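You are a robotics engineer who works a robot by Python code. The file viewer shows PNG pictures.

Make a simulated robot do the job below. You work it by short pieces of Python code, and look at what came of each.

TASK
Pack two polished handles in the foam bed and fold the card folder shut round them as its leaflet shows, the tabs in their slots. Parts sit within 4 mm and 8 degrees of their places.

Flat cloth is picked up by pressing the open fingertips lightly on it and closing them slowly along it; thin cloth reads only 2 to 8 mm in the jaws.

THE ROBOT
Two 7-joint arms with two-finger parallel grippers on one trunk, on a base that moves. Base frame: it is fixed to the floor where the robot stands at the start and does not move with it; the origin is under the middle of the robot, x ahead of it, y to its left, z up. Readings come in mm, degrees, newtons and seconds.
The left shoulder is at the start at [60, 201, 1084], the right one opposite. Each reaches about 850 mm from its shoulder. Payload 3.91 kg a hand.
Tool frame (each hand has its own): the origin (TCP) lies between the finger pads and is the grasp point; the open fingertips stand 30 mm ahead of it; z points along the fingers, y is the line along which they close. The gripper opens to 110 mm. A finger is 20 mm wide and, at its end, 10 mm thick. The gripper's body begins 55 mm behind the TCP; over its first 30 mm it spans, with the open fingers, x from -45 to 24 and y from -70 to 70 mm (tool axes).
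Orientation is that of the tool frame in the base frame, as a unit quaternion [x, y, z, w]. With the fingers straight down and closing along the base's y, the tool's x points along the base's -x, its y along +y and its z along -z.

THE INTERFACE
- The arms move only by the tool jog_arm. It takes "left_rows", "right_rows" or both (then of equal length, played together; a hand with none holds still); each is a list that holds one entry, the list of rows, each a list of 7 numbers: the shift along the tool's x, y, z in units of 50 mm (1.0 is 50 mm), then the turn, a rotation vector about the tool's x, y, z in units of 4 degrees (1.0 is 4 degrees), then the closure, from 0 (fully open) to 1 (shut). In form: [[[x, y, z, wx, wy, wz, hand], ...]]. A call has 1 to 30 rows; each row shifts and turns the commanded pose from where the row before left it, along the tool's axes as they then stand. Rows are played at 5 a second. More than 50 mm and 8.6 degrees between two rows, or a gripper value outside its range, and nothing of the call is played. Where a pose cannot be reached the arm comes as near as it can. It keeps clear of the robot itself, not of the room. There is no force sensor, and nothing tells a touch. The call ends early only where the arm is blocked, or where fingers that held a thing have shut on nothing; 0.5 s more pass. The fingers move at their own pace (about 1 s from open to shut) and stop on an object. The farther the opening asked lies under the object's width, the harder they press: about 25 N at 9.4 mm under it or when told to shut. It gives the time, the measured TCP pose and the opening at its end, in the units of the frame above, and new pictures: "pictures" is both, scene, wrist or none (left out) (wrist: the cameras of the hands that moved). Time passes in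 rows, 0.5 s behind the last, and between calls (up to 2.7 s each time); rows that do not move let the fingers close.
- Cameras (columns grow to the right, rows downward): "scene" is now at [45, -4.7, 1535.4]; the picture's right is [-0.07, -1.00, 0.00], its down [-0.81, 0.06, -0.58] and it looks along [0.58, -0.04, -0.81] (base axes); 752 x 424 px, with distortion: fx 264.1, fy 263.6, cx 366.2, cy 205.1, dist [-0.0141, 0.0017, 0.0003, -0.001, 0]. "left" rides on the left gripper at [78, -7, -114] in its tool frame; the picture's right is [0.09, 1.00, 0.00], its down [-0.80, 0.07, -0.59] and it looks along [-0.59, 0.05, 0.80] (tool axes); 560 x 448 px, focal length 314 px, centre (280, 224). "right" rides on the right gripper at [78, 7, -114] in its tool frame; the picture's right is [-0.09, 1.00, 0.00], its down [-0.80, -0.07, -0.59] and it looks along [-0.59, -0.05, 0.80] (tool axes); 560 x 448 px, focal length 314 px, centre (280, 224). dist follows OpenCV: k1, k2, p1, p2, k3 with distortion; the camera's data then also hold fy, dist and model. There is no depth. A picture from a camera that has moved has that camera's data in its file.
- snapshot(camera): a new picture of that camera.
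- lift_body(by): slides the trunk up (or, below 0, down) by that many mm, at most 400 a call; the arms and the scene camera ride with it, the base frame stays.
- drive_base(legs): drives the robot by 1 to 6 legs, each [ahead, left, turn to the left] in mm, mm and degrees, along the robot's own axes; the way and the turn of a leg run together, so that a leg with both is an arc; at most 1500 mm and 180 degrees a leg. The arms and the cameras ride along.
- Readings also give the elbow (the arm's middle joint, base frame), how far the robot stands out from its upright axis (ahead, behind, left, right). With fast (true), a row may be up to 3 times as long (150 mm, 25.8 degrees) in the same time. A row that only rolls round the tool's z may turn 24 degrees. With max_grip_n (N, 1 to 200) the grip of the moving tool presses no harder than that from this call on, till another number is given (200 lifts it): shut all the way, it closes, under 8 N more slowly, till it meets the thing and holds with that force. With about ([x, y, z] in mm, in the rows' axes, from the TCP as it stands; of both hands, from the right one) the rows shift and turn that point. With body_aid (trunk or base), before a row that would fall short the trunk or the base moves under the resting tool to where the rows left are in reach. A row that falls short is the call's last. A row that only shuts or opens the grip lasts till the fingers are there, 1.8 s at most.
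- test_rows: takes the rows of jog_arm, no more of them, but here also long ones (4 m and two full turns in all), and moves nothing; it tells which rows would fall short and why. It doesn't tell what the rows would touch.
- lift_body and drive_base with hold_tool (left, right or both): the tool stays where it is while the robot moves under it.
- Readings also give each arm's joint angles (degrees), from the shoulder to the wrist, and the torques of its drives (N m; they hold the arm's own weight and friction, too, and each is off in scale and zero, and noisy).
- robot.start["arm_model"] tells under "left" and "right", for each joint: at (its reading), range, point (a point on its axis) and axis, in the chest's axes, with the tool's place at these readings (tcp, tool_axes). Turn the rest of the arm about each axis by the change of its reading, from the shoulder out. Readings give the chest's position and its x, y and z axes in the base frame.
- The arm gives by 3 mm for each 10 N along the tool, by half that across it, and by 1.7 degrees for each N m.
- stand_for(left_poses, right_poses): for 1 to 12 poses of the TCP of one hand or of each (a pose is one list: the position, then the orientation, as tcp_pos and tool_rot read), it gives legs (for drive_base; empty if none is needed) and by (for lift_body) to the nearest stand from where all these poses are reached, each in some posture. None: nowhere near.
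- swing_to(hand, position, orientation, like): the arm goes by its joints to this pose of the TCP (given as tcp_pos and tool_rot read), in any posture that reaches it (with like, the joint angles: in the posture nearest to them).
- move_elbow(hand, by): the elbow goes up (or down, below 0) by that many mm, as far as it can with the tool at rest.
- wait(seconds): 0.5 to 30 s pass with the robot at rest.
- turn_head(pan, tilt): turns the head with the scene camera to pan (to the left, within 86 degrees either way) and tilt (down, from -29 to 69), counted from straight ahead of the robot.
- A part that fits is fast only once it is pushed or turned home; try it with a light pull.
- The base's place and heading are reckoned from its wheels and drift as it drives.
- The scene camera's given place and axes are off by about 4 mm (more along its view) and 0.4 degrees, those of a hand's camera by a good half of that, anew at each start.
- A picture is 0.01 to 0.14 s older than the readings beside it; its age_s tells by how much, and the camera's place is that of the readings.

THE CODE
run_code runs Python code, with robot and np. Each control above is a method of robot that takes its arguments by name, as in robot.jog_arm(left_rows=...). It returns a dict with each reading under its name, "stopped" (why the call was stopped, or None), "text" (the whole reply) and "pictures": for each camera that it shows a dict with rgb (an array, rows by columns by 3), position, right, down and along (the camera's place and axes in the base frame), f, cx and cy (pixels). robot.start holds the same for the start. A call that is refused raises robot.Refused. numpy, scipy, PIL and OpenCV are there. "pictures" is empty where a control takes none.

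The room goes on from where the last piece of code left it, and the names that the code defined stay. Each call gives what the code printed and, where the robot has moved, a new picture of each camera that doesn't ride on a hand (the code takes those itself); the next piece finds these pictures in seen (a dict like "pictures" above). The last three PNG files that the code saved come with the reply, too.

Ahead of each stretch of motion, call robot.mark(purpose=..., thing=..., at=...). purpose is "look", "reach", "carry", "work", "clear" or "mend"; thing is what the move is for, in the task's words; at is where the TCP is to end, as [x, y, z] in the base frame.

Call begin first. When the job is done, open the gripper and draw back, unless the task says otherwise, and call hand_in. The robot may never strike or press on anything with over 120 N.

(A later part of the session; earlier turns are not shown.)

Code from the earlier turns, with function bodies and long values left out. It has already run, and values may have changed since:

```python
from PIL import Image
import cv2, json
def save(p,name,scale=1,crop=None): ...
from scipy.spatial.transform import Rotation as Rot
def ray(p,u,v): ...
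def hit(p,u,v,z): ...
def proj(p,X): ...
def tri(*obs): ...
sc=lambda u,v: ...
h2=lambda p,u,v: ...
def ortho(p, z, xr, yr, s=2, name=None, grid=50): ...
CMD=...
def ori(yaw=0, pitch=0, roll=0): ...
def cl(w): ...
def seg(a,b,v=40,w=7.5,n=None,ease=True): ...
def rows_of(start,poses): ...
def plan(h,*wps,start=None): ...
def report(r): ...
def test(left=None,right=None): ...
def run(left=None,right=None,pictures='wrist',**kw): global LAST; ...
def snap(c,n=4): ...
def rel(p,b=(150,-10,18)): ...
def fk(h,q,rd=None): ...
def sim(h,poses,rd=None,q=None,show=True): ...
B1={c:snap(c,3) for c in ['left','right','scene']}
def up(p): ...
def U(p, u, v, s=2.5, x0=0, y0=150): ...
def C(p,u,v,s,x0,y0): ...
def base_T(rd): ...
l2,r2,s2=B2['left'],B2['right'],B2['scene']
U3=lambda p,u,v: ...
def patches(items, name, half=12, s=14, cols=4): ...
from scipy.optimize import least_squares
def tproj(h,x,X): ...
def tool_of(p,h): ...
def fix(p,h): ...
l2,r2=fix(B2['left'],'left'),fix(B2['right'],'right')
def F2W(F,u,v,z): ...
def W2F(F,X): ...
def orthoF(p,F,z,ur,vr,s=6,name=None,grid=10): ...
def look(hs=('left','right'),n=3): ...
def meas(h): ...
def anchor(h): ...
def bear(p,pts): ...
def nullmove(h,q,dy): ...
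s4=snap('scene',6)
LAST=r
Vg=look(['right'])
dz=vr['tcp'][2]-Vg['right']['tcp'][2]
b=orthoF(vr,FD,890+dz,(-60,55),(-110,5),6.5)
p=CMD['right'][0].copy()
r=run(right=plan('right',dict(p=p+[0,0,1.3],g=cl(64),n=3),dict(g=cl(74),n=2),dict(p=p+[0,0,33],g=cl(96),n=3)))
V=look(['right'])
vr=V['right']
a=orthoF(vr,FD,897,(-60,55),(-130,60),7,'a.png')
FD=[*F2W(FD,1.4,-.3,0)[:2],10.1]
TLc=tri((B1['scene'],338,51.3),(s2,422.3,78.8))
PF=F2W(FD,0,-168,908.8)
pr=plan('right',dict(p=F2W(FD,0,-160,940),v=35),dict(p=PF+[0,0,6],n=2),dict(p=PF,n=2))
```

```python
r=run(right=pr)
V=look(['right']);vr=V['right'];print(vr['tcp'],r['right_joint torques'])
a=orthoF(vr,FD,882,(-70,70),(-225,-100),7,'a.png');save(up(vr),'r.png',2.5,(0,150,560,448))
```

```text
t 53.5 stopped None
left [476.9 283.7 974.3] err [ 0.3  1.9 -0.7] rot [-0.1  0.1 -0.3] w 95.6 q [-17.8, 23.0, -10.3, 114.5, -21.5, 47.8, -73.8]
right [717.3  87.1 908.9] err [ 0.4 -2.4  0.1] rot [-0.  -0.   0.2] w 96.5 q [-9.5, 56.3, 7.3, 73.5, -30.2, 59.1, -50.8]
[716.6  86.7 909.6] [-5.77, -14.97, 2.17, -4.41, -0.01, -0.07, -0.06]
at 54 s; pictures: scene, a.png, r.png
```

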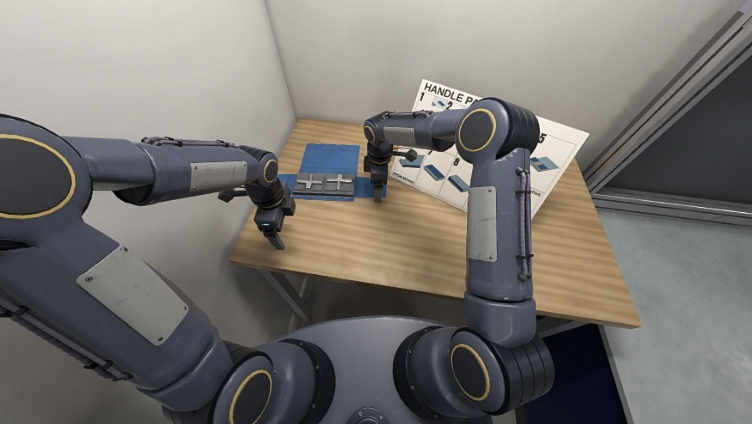

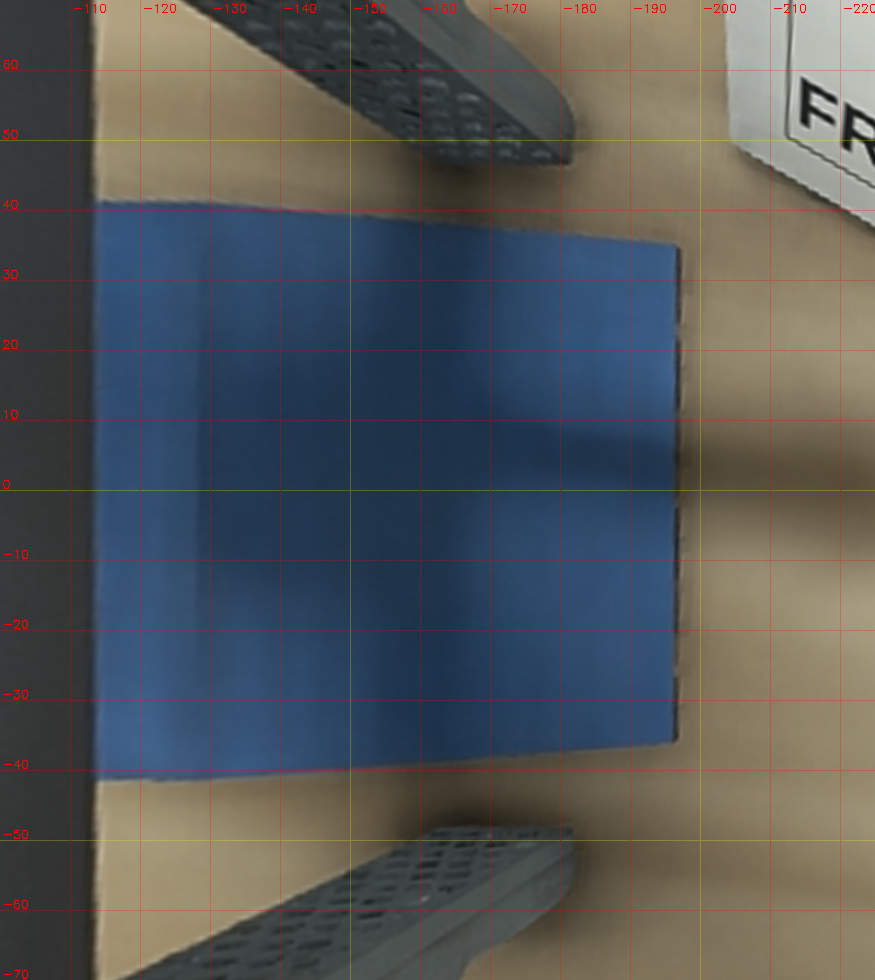

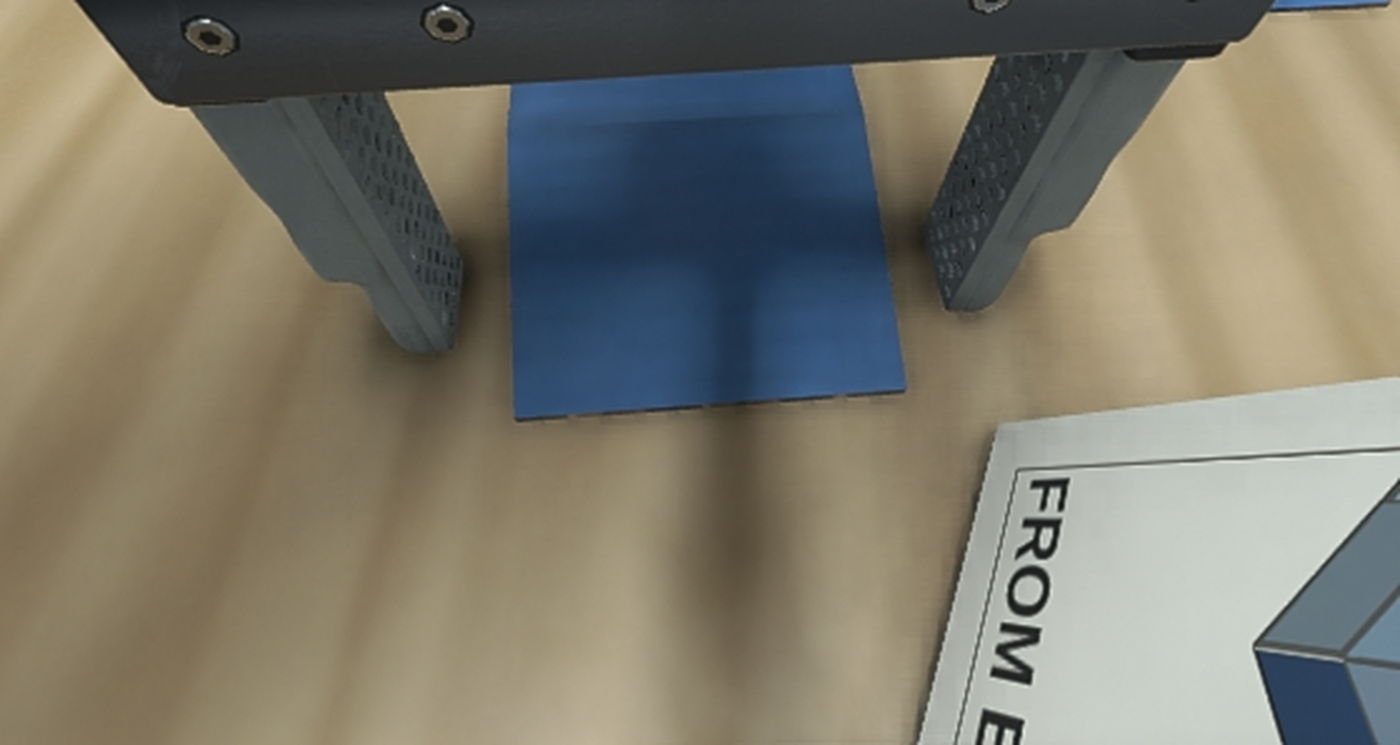

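```python
def st(h):
    p=fix(snap(h,1),h);print(h,'cmd',CMD[h][0],'read',np.array(LAST[h+'_tcp_pos']),'cam',p['tcp'],'fk',fk(h,LAST[h+'_joint angles'])[0],'tq',LAST[h+'_joint torques'],'w',LAST[h+'_width'])
st('right')
r=run(right=plan('right',dict(p=CMD['right'][0]+[.4,0,-2.5],n=1)));st('right')
```

```text
right cmd [716.9  89.5 908.8] read [717.3  87.1 908.9] cam [716.6  86.7 909.6] fk [717.   86.2 911.1] tq [-5.77, -14.97, 2.17, -4.41, -0.01, -0.07, -0.06] w 96.5
t 54.0 stopped None
left [475.8 282.6 974. ] err [-0.8  0.8 -1. ] rot [-0.2 -0.  -0.3] w 95.6 q [-17.7, 23.0, -10.3, 114.5, -21.5, 47.8, -73.8]
right [717.4  87.1 908.8] err [ 0.1 -2.4  2.5] rot [-0.   0.2  0. ] w 96.2 q [-9.4, 56.5, 7.3, 73.2, -30.2, 59.3, -50.9]
right cmd [717.3  89.5 906.3] read [717.4  87.1 908.8] cam [717.3  86.7 910. ] fk [717.7  85.5 910.9] tq [-5.35, -12.16, 1.85, -3.36, 0.1, -0.29, -0.03] w 96.2
at 54 s; pictures: scene
```

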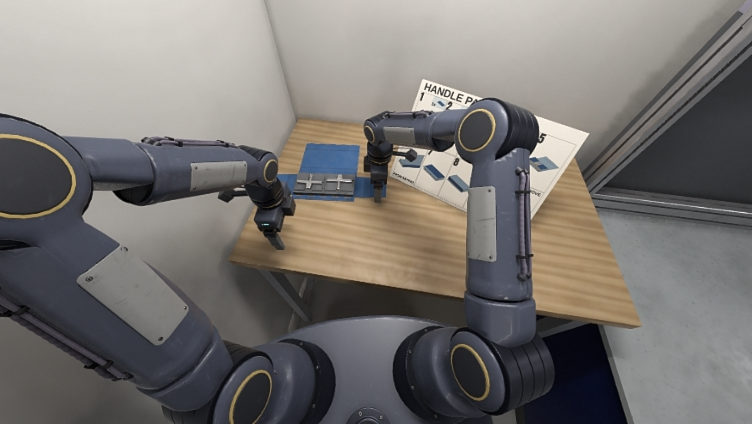

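```python
r=run(right=plan('right',dict(p=CMD['right'][0]+[0,0,.8],g=cl(66),n=1),dict(n=5)),max_grip_n=12);st('right')
V=look(['right']);vr=V['right']
a=orthoF(vr,FD,881,(-70,70),(-225,-100),7,'a.png')
```

```text
t 56.8 stopped None
left [476.  282.9 973.9] err [-0.6  1.1 -1.1] rot [-0.1  0.1 -0.3] w 95.6 q [-17.7, 23.0, -10.3, 114.4, -21.5, 47.8, -73.8]
right [718.1  87.8 910.3] err [ 0.8 -1.7  3.2] rot [-0.   0.2  0.2] w 78.0 q [-9.5, 56.6, 7.4, 73.0, -30.1, 59.3, -51.0]
right cmd [717.3  89.5 907.1] read [718.1  87.8 910.3] cam [717.3  88.1 910.4] fk [717.6  87.9 911. ] tq [-4.9, -13.74, 1.19, -3.37, -0.13, 0.02, 0.0] w 78.0
at 57 s; pictures: scene, a.png
```

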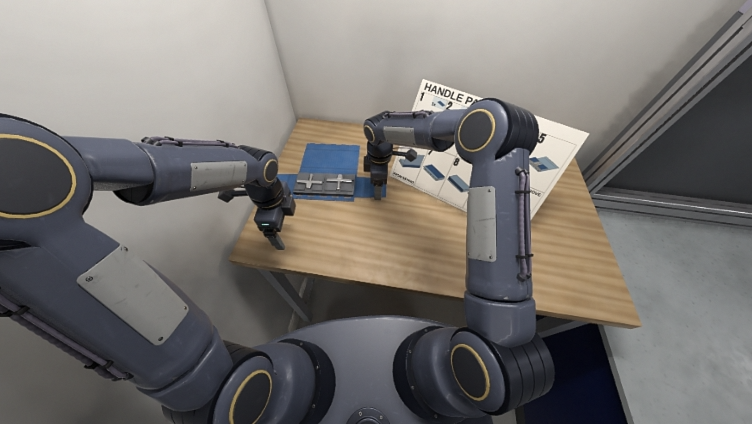

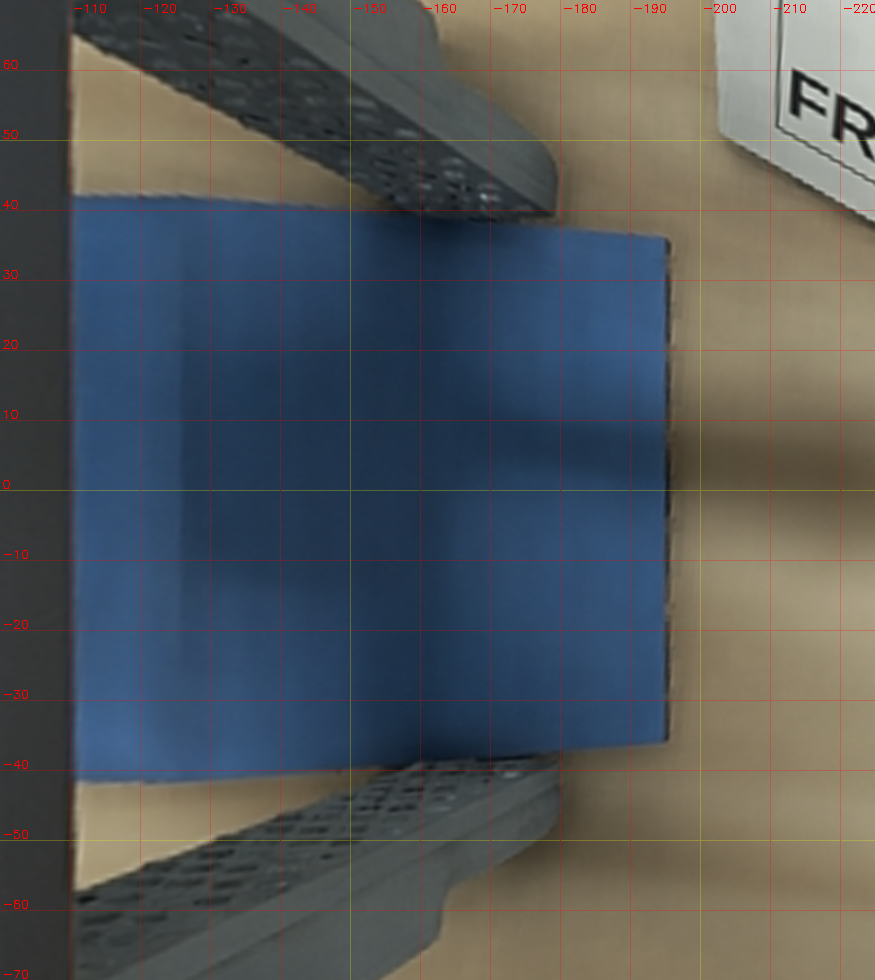

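```python
Vp=V
FW=[512,112,10.1]
PW=F2W(FW,0.3,-168,915)
robot.mark(purpose='carry',thing='card folder',at=PW.tolist())
p=CMD['right'][0].copy();p[2]=915
r=run(right=plan('right',dict(p=p,n=3),dict(p=p+[-50,-18,0],n=5)));st('right')
V=look(['right','scene']);vr=V['right']
Fn=[FD[0]-50,FD[1]-18,FD[2]]
a=orthoF(vr,Fn,885,(-70,70),(-225,-100),7,'a.png');orthoF(V['scene'],Fn,881,(-80,220),(-230,210),3,'b.png',grid=50)
```

```text
t 59.0 stopped None
left [476.3 282.8 973.9] err [-0.3  1.  -1.1] rot [-0.1  0.1 -0.3] w 95.6 q [-17.7, 23.0, -10.3, 114.4, -21.5, 47.8, -73.8]
right [667.7  70.5 914.7] err [ 0.4 -1.  -0.3] rot [-0.  -0.  -0.1] w 77.9 q [-10.9, 49.4, 6.6, 87.2, -30.9, 53.4, -45.8]
right cmd [667.3  71.5 915. ] read [667.7  70.5 914.7] cam [667.1  70.4 915.5] fk [667.9  69.2 916.1] tq [-6.3, -15.13, 2.73, -3.82, 0.09, 0.16, -0.14] w 77.9
at 59 s; pictures: scene, a.png, b.png
```

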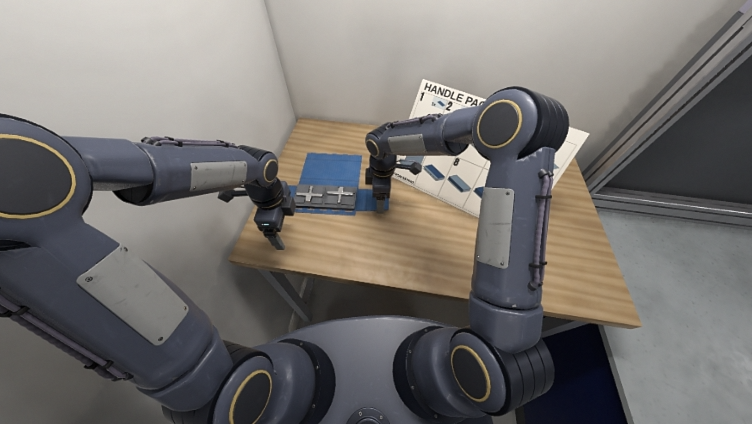

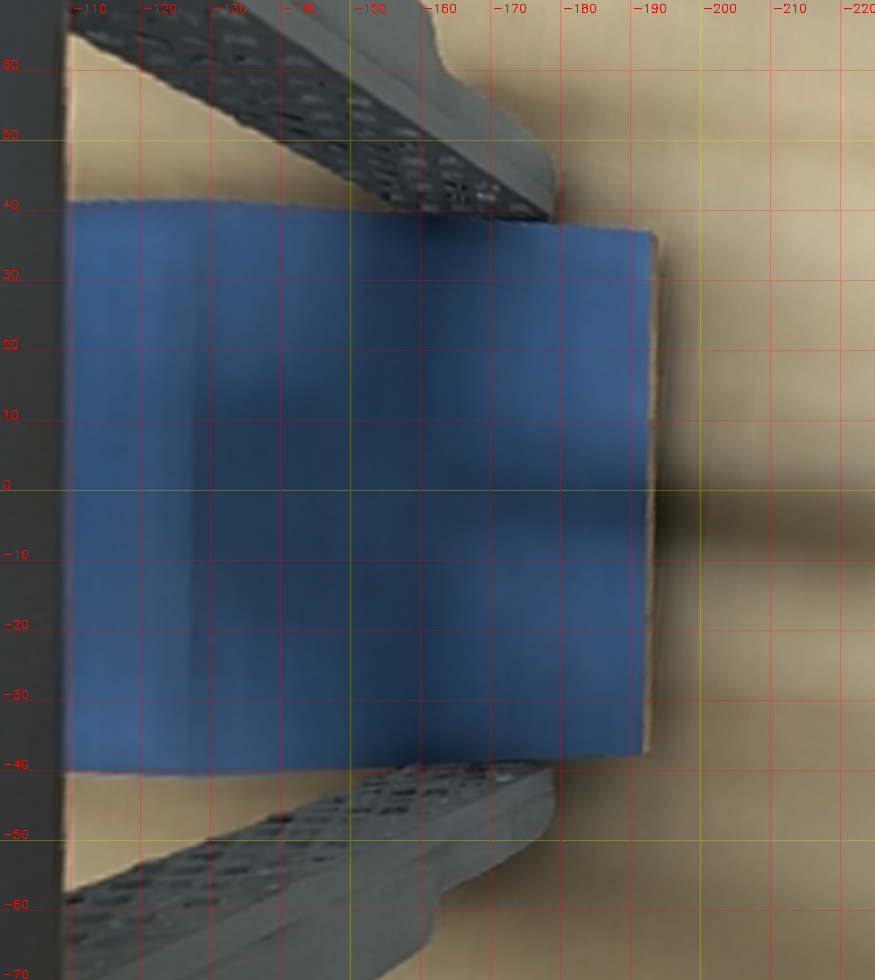

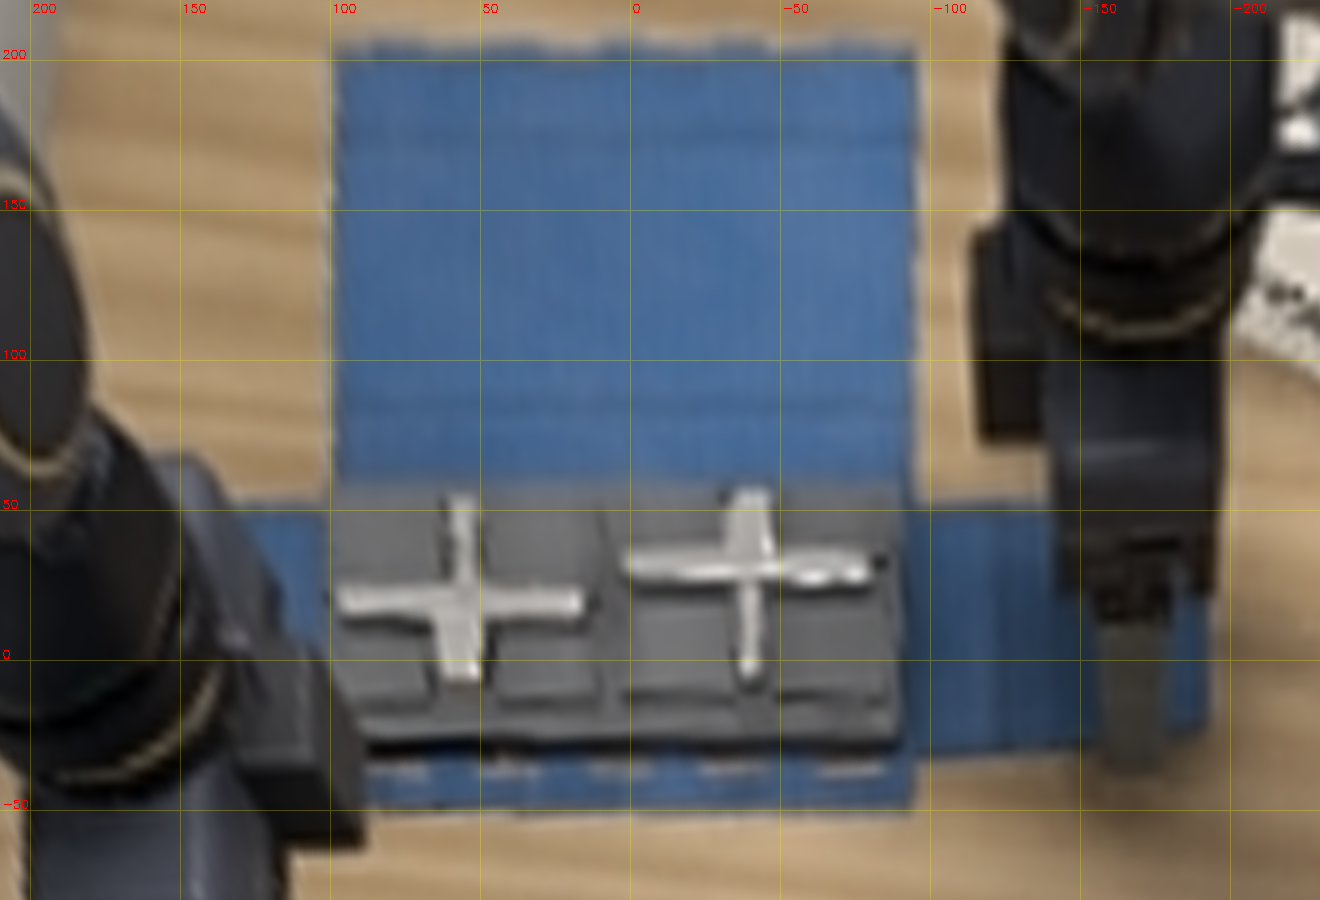

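```python
pr=plan('right',dict(p=PW,n=11));o=sim('right',pr)
r=run(right=pr);st('right')
V=look(['left','right','scene']);V6=V
a=orthoF(V['left'],FW,881,(-80,130),(50,230),5);b=orthoF(V['right'],FW,881,(-80,130),(-225,-90),5)
Image.fromarray(np.hstack([a,b])).save('a.png');save(up(V['left']),'l.png',2.5,(0,150,560,448))
```

```text
right q end [ -7.8  28.1   2.2 124.8 -36.8  36.4 -40.8] elbow [ 447.4 -212.5 1371.2] wrist [ 541.8  -53.3 1120. ] min wall gap elbow 526
t 61.6 stopped None
left [476.3 282.6 973.9] err [-0.3  0.8 -1.1] rot [-0.1  0.1 -0.3] w 95.6 q [-17.7, 23.1, -10.3, 114.4, -21.5, 47.8, -73.8]
right [542.1 -54.8 914.4] err [ 0.3 -1.5 -0.6] rot [ 0.1 -0.1 -0.1] w 77.9 q [-7.4, 27.8, 2.2, 124.9, -36.8, 36.4, -41.2]
right cmd [541.8 -53.3 915. ] read [542.1 -54.8 914.4] cam [542.6 -56.1 916.8] fk [541.2 -56.4 915.7] tq [-3.43, -8.98, 1.42, -2.51, -0.14, 0.14, -0.16] w 77.9
at 62 s; pictures: scene, a.png, l.png
```

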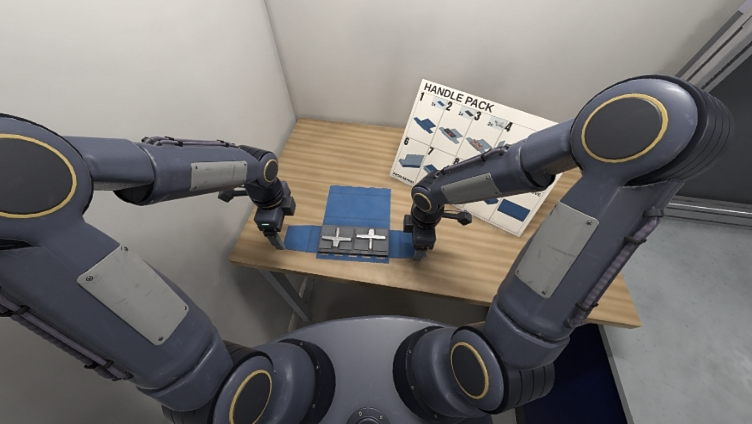

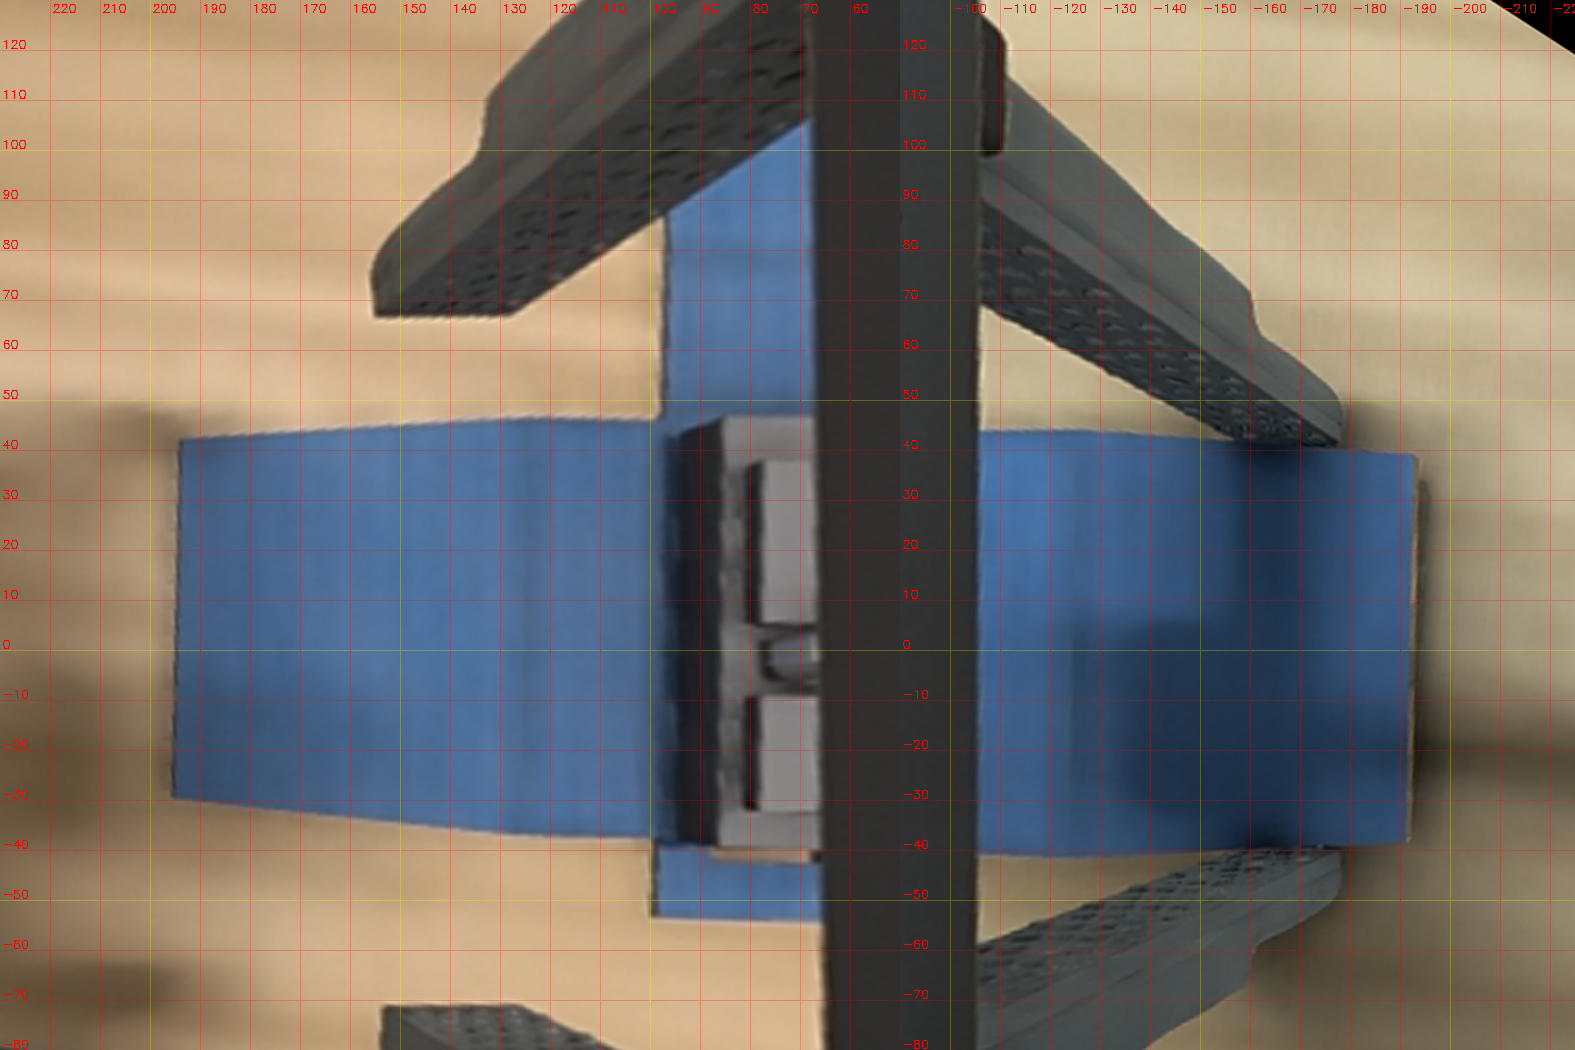

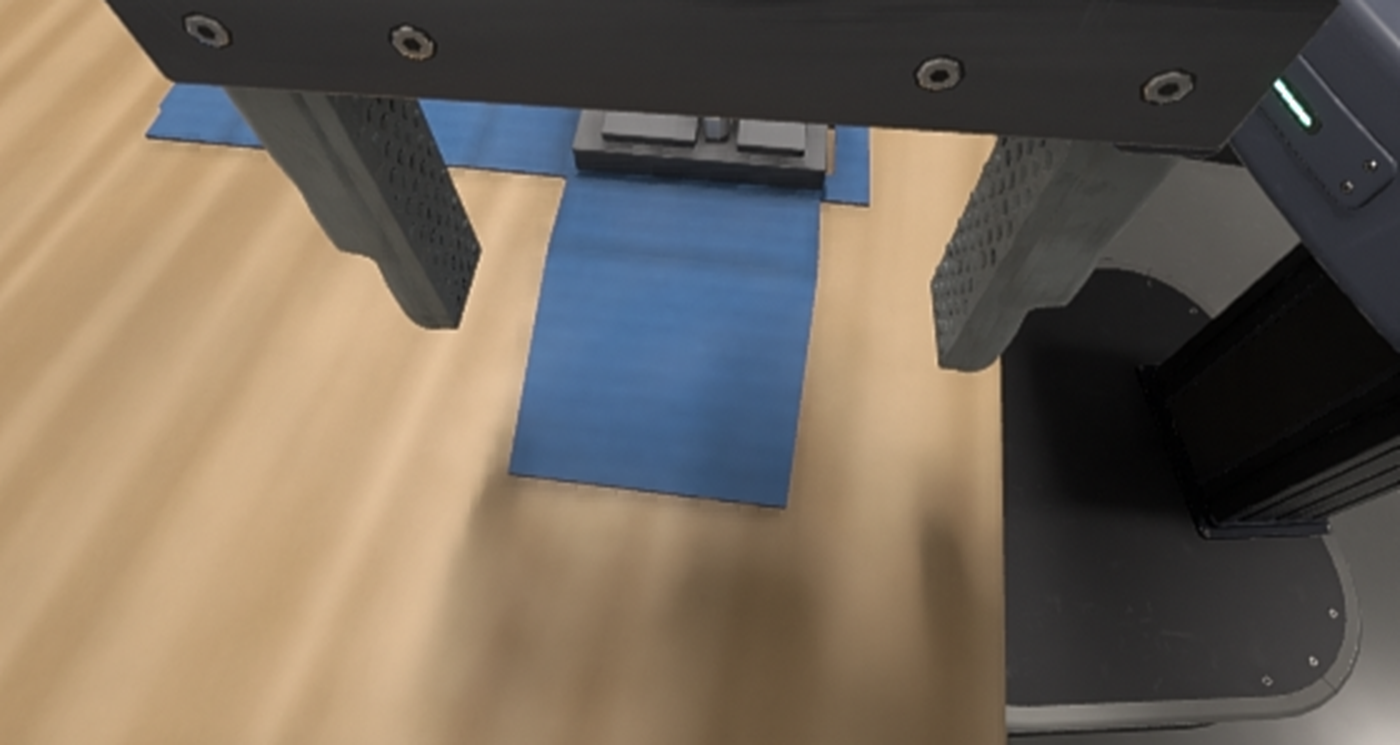

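```python
FW=[*F2W(FW,3.0,-.7,0)[:2],9.15]
anchor('left')
PL=F2W(FW,0.3,169,907)
robot.mark(purpose='reach',thing='left flap of the card folder',at=PL.tolist())
pl=plan('left',dict(p=PL+[0,0,9],R=ori(FW[2]-90),n=4),dict(p=PL,n=3));o=sim('left',pl)
r=run(left=pl);st('left')
V=look(['left']);a=orthoF(V['left'],FW,881,(-70,70),(100,225),7,'a.png')
```

```text
left q end [-15.2  34.2 -11.3 114.4 -23.5  36.3 -73.5] elbow [ 305.5  302.3 1363.6] wrist [ 488.5  278.8 1112. ] min wall gap elbow 62
t 63.1 stopped None
left [490.  279.2 910.9] err [1.5 0.5 3.9] rot [-0.2 -0.   0.2] w 95.6 q [-16.5, 33.7, -12.5, 114.5, -22.2, 36.5, -74.3]
right [542.1 -55.  914.3] err [ 0.3 -1.7 -0.7] rot [ 0.  -0.2  0. ] w 77.7 q [-7.4, 27.8, 2.2, 124.9, -36.8, 36.4, -41.2]
left cmd [488.5 278.7 907. ] read [490.  279.2 910.9] cam [488.4 276.9 910.3] fk [488.6 277.7 910.7] tq [-4.32, -7.01, 1.24, -2.4, 0.07, -0.04, 0.04] w 95.6
at 63 s; pictures: scene, a.png
```

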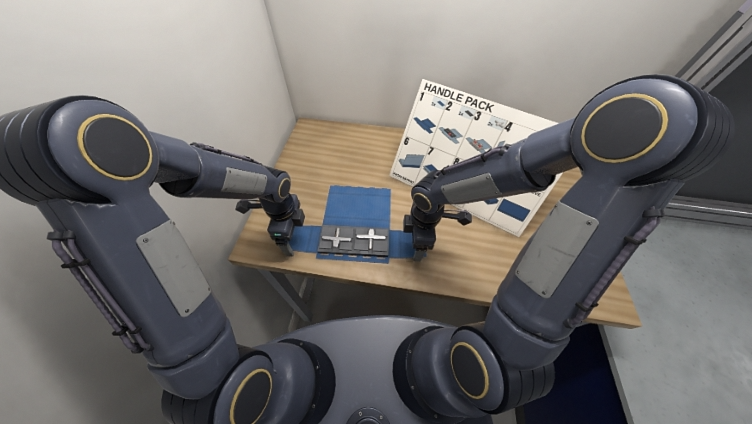

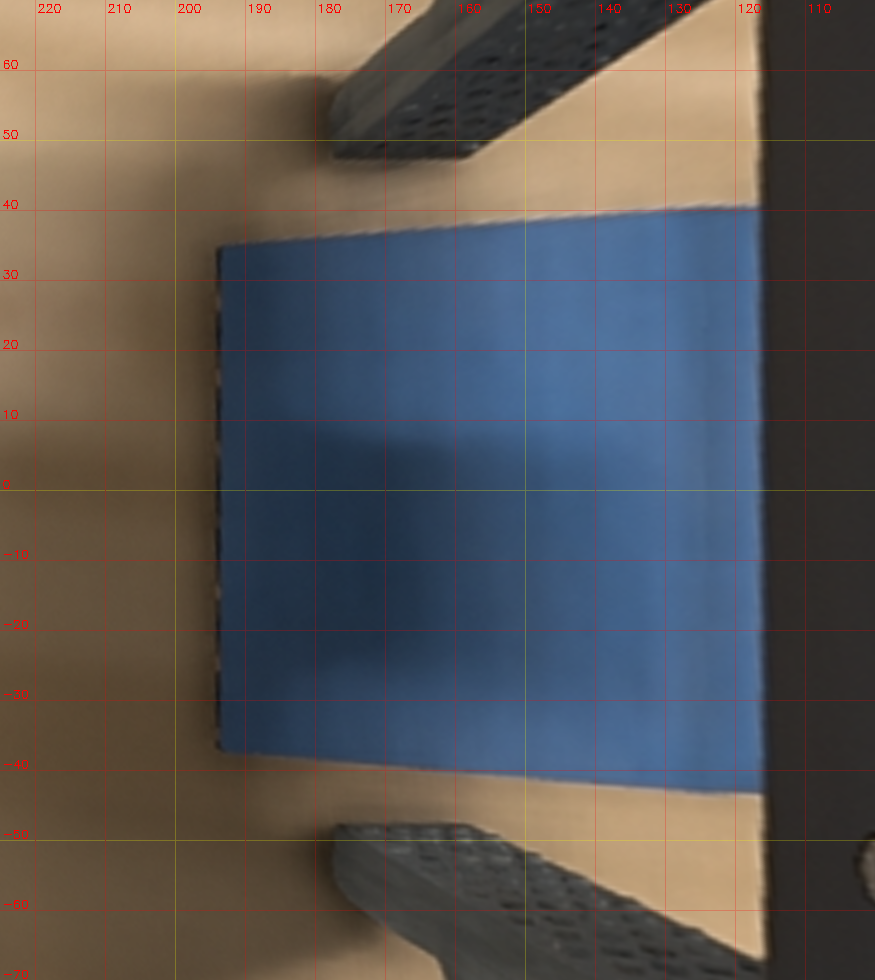

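```python
r=run(left=plan('left',dict(p=CMD['left'][0]+[-1,0,.6],g=cl(66),n=1),dict(n=5)),max_grip_n=12,pictures=None);st('left')
FW=[*F2W(FW,-.6,-.6,0)[:2],9.3]
print(W2F(FW,meas('left')[0]),W2F(FW,meas('right')[0]),W2F(FW,CMD['left'][0]),W2F(FW,CMD['right'][0]))
SG={'left':1,'right':-1}
OFF={h:W2F(FW,CMD[h][0])-W2F(FW,meas(h)[0]) for h in SG}
for h in SG: OFF[h][2]=0
U0={h:W2F(FW,meas(h)[0])[0] for h in SG}
RY={h:CMD[h][1] for h in SG}
def side_pose(h,s,z,lean=0,g=None,corner=(-10,0,29.2)):
    # pad corner at outward distance s, height z; lean>0: hand top leans outward
    R=RY[h]*Rot.from_euler('y',-lean,degrees=True)
    c=F2W(FW,U0[h]+OFF[h][0],SG[h]*s+OFF[h][1],z)
    return [c-R.apply(corner),R,CMD[h][2] if g is None else g]
def chain(t1,t2,L2=32.5):
    a,b=np.radians(t1),np.radians(t1+t2)
    return 96.3+29*np.cos(a)+L2*np.cos(b),881+29*np.sin(a)+L2*np.sin(b)
for h in SG: print(h,W2F(FW,side_pose(h,*chain(0,0))[0]),side_pose(h,*chain(0,0),20)[1].apply([0,0,100]))
```

```text
t 64.8 stopped None
left [488.8 277.9 909.4] err [ 1.3 -0.8  1.8] rot [-0.1 -0.1  0.2] w 78.1 q [-16.7, 33.7, -12.6, 114.7, -22.3, 36.5, -74.1]
right [542.  -55.  914.2] err [ 0.2 -1.7 -0.8] rot [-0.   0.2  0. ] w 77.7 q [-7.4, 27.8, 2.2, 124.9, -36.8, 36.4, -41.3]
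left cmd [487.5 278.7 907.6] read [488.8 277.9 909.4] cam [488.1 278.3 911. ] fk [487.3 276.9 910.3] tq [-3.87, -8.04, 1.67, -2.84, 0.19, 0.02, -0.08] w 78.1
[  1.2 169.  910.2] [  -0.  -168.8  914.9] [  0.4 169.8 907.6] [   0.2 -166.7  915. ]
left [  0.4 168.6 910.2] [  5.4 -33.8 -94. ]
right [   0.4 -165.7  910.2] [ -6.   33.7 -94. ]
at 65 s; pictures: scene
```

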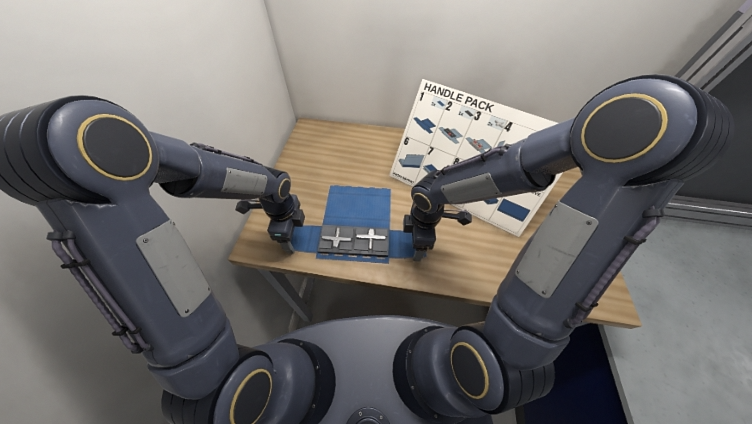

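```python
L2=33.5
robot.mark(purpose='work',thing='end walls of the card folder',at=side_pose('left',*chain(90,0,L2))[0].tolist())
ths=[3,7,13,20,28,36,44,52,60]
P={h:[side_pose(h,*chain(max(t,4.5 if h=='right' else 0),0,L2)) for t in ths] for h in SG}
r=run(**P)
V=look(['left','right','scene'])
def show(V,crop=(250,150,470,290),s=7):
    if 'scene' in V: save(V['scene'],'s.png',s,crop)
    if 'left' in V: save(up(V['left']),'l.png',2.2,(0,150,560,448))
    if 'right' in V: save(up(V['right']),'r.png',2.2,(0,150,560,448))
show(V);st('left');st('right')
```

```text
t 67.0 stopped None
left [493.3 247.  966.1] err [ 0.7 -0.7  1.8] rot [0.1 0.1 0.4] w 77.8 q [-22.7, 27.6, -10.2, 112.9, -20.7, 46.6, -69.7]
right [537.4 -25.5 964.9] err [ 0.6 -3.   0.6] rot [-0.2  0.3 -0. ] w 77.6 q [-11.5, 23.5, 7.0, 120.8, -30.7, 46.9, -40.7]
left cmd [492.6 247.7 964.3] read [493.3 247.  966.1] cam [492.  246.2 966.5] fk [491.9 245.7 966.2] tq [-4.48, -8.89, 2.57, -4.41, 0.27, -0.22, -0.12] w 77.8
right cmd [536.8 -22.5 964.3] read [537.4 -25.5 964.9] cam [536.  -24.6 965.6] fk [535.7 -25.9 964.9] tq [-4.11, -8.85, 2.58, -4.33, 0.18, -0.61, -0.17] w 77.6
at 67 s; pictures: scene, s.png, l.png, r.png
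```

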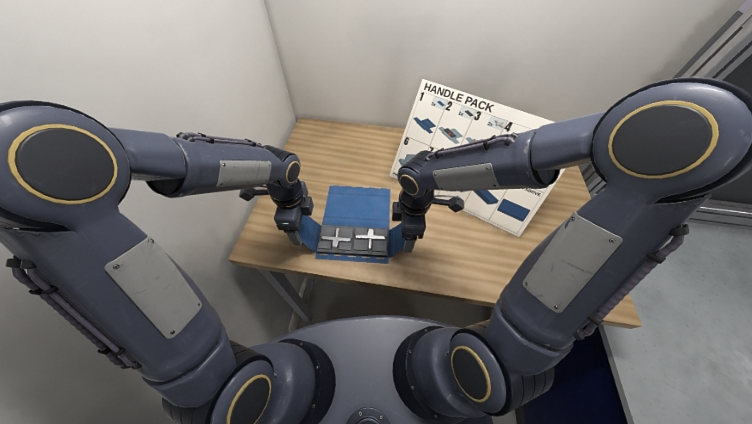

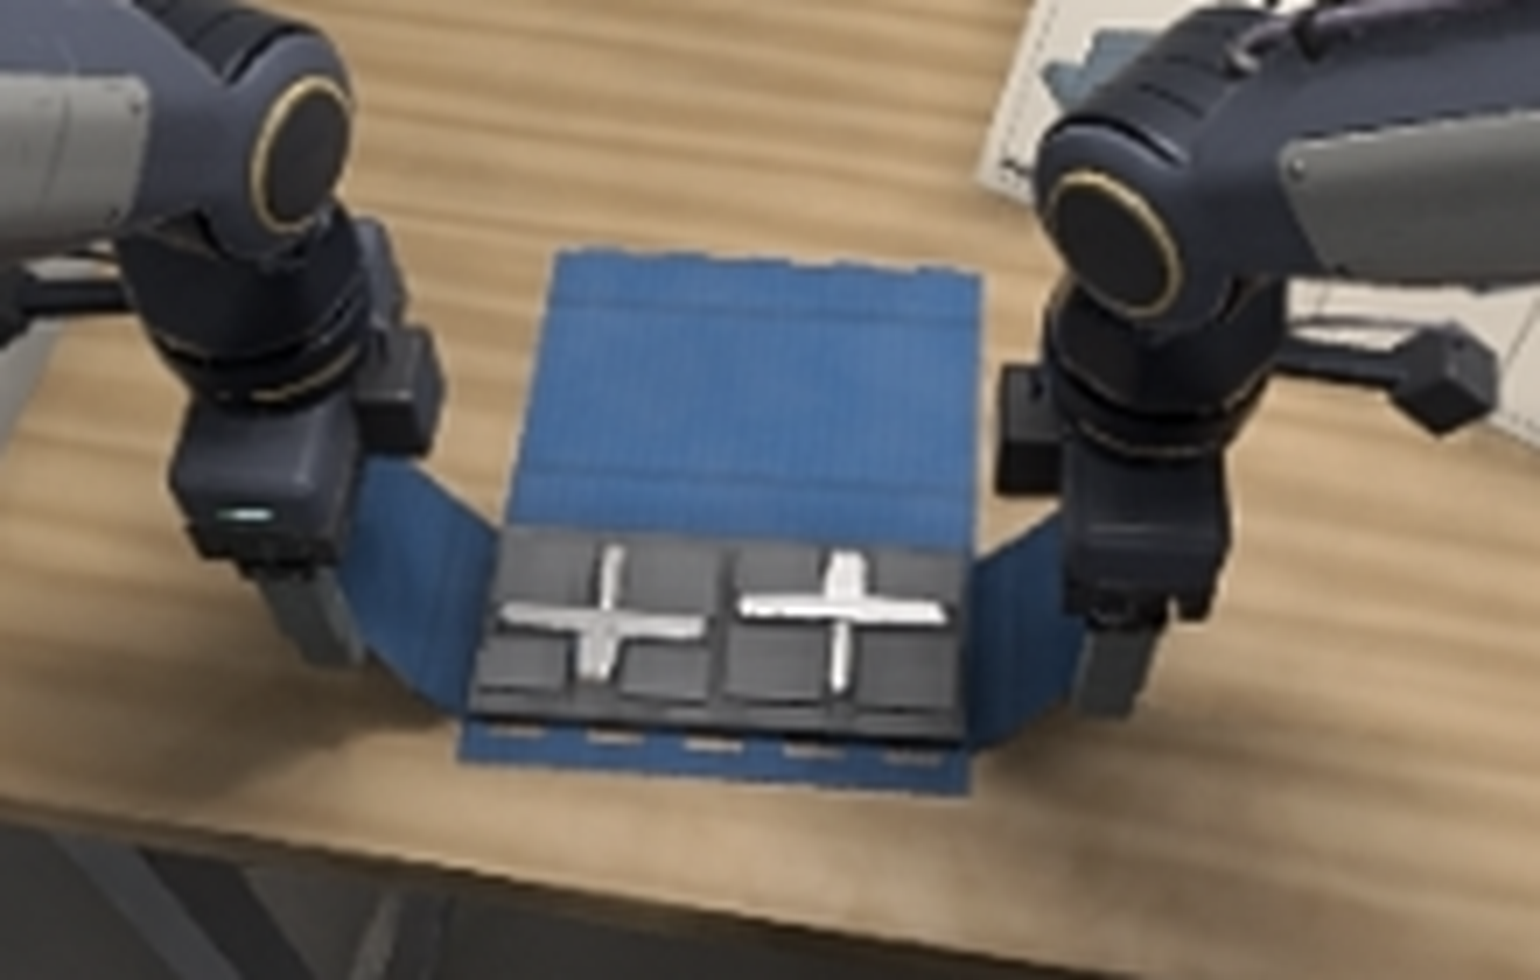

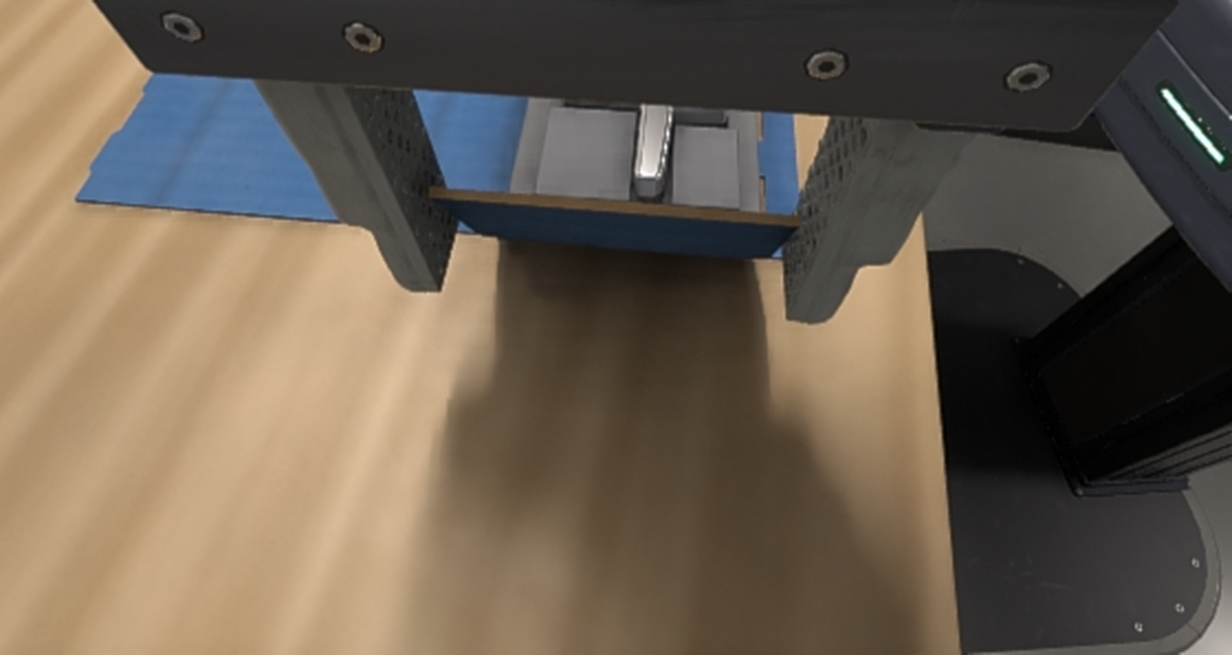

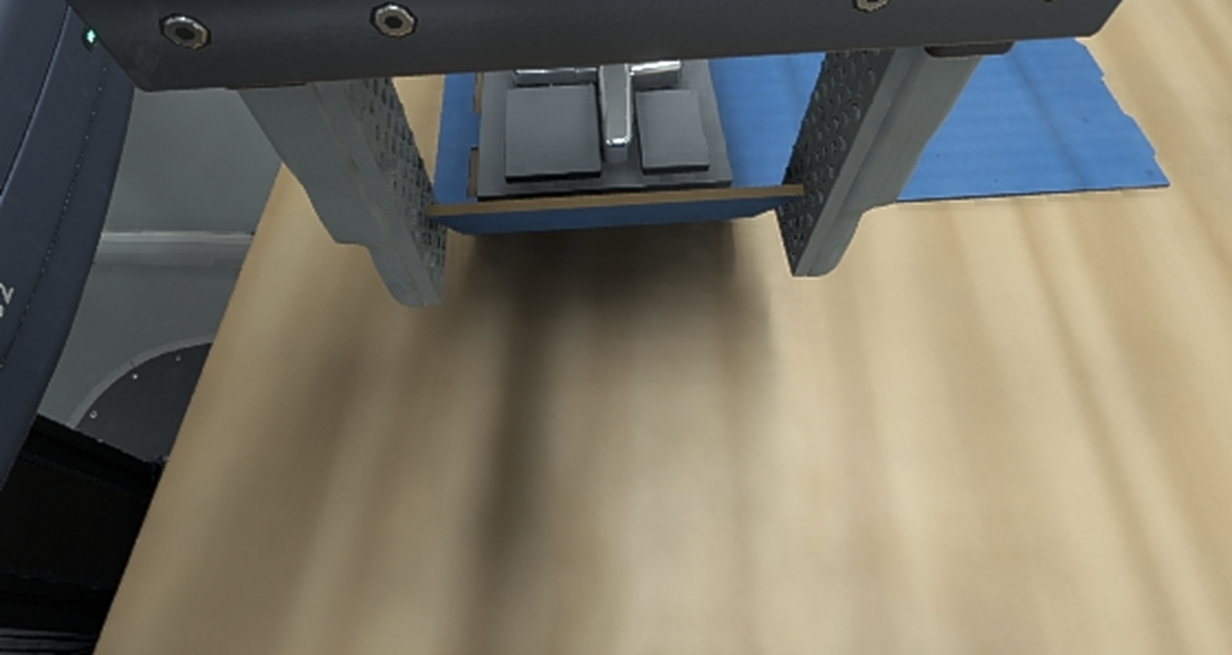

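```python
def model(m):
    F=[m['x'],m['y'],m['yaw']];z0=m.get('z',880.8);P={}
    for s,n in ((1,'L'),(-1,'R')):
        a,b=np.radians(m[n+'1']),np.radians(m[n+'1']+m[n+'2'])
        h1=np.array([96.5,z0]);h2=h1+29*np.array([np.cos(a),np.sin(a)]);t=h2+69.5*np.array([np.cos(b),np.sin(b)])
        for k,q,w in (('h1',h1,41.8),('h2',h2,41.8),('t',t,35.8)):
            P[n+k+'f']=F2W(F,-w,s*q[0],q[1]);P[n+k+'b']=F2W(F,w,s*q[0],q[1])
        P[n+'e']=F2W(F,-57.2,s*96.5,z0)
        q=np.array([43.8,z0]);a=0;P[n+'0']=F2W(F,q[0],s*96.5,q[1])
        for i,l in enumerate((30.7,87.3,29.7)):
            a+=np.radians(m['B%d'%(i+1)]);q=q+l*np.array([np.cos(a),np.sin(a)]);P[n+str(i+1)]=F2W(F,q[0],s*96.5,q[1])
    return P
EDGES=[(n+a,n+b) for n in 'LR' for a,b in [('h1f','h1b'),('h2f','h2b'),('tf','tb'),('h1f','h2f'),('h2f','tf'),('h1b','h2b'),('h2b','tb'),('e','0'),('0','1'),('1','2'),('2','3')]]+[('L'+k,'R'+k) for k in 'e0123']
def view(p,m=None,crop=None,s=2.5,name=None):
    hand='dist' not in p
    crop=crop or ((0,150,560,448) if hand else (250,150,470,290))
    im=Image.fromarray(up(p) if hand else p['rgb']).crop(crop);im=np.array(im.resize((round(im.width*s),round(im.height*s)),Image.LANCZOS))
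    if m:
        P=model(m)
        for a,b in EDGES:
            X=np.linspace(P[a],P[b],12);X=X[(X-p['position'])@p['along']>20]
            if len(X)<2: continue
            uv=proj(p,X)
            if hand: uv=[559,447]-uv
            uv=(uv-crop[:2]+.5)*s-.5
            cv2.polylines(im,[np.round(uv*16).astype(np.int32)],False,(255,255,0),1,cv2.LINE_AA,4)
    if name: Image.fromarray(im).save(name)
    return im
def fit(m,keys,obs,prior=None):
    def f(x):
        P=model({**m,**dict(zip(keys,x))})
        res=[proj(p,P[k])[0]-[u,v] for k,(p,u,v) in obs]
        return np.r_[np.ravel(res),[(xi-m[k])/(prior or {}).get(k,50) for k,xi in zip(keys,x)]]
    s=least_squares(f,[m[k] for k in keys]);o={**m,**dict(zip(keys,map(float,s.x)))}
    print({k:round(o[k],1) for k in keys},'res',s.fun[:2*len(obs)]);return o
M=dict(x=FW[0],y=FW[1],yaw=FW[2],z=880.8,L1=57,L2=6,R1=57,R2=6,B1=0,B2=0,B3=0)
vl,vr=V['left'],V['right']
obs=[('Ltb',U(vl,430,191,2.2)),('Ltf',U(vl,799,221,2.2)),('Rtf',U(vr,426,212,2.2)),('Rtb',U(vr,803,189,2.2)),('L3',U(vl,76,201,2.2)),('R3',U(vr,1169,186,2.2)),('Rh2f',U(vr,470,235,2.2)),('Rh2b',U(vr,760,217,2.2))]
M=fit(M,['x','y','yaw','z','L1','L2','R1','R2'],obs,dict(z=2))
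view(vl,M,name='l.png');view(vr,M,name='r.png');view(V['scene'],M,s=7,name='s.png');
```

```text
{'x': 514.1, 'y': 112.5, 'yaw': 9.2, 'z': 880.2, 'L1': 59.6, 'L2': 6.5, 'R1': 54.9, 'R2': 8.1} res [ 0.1 -0.4  0.2  0.4 -1.5  0.1 -1.3  0.   0.2  0.7  0.5  0.2  2.  -0.1
  2.5 -0.2]
at 67 s; pictures: l.png, r.png, s.png
```

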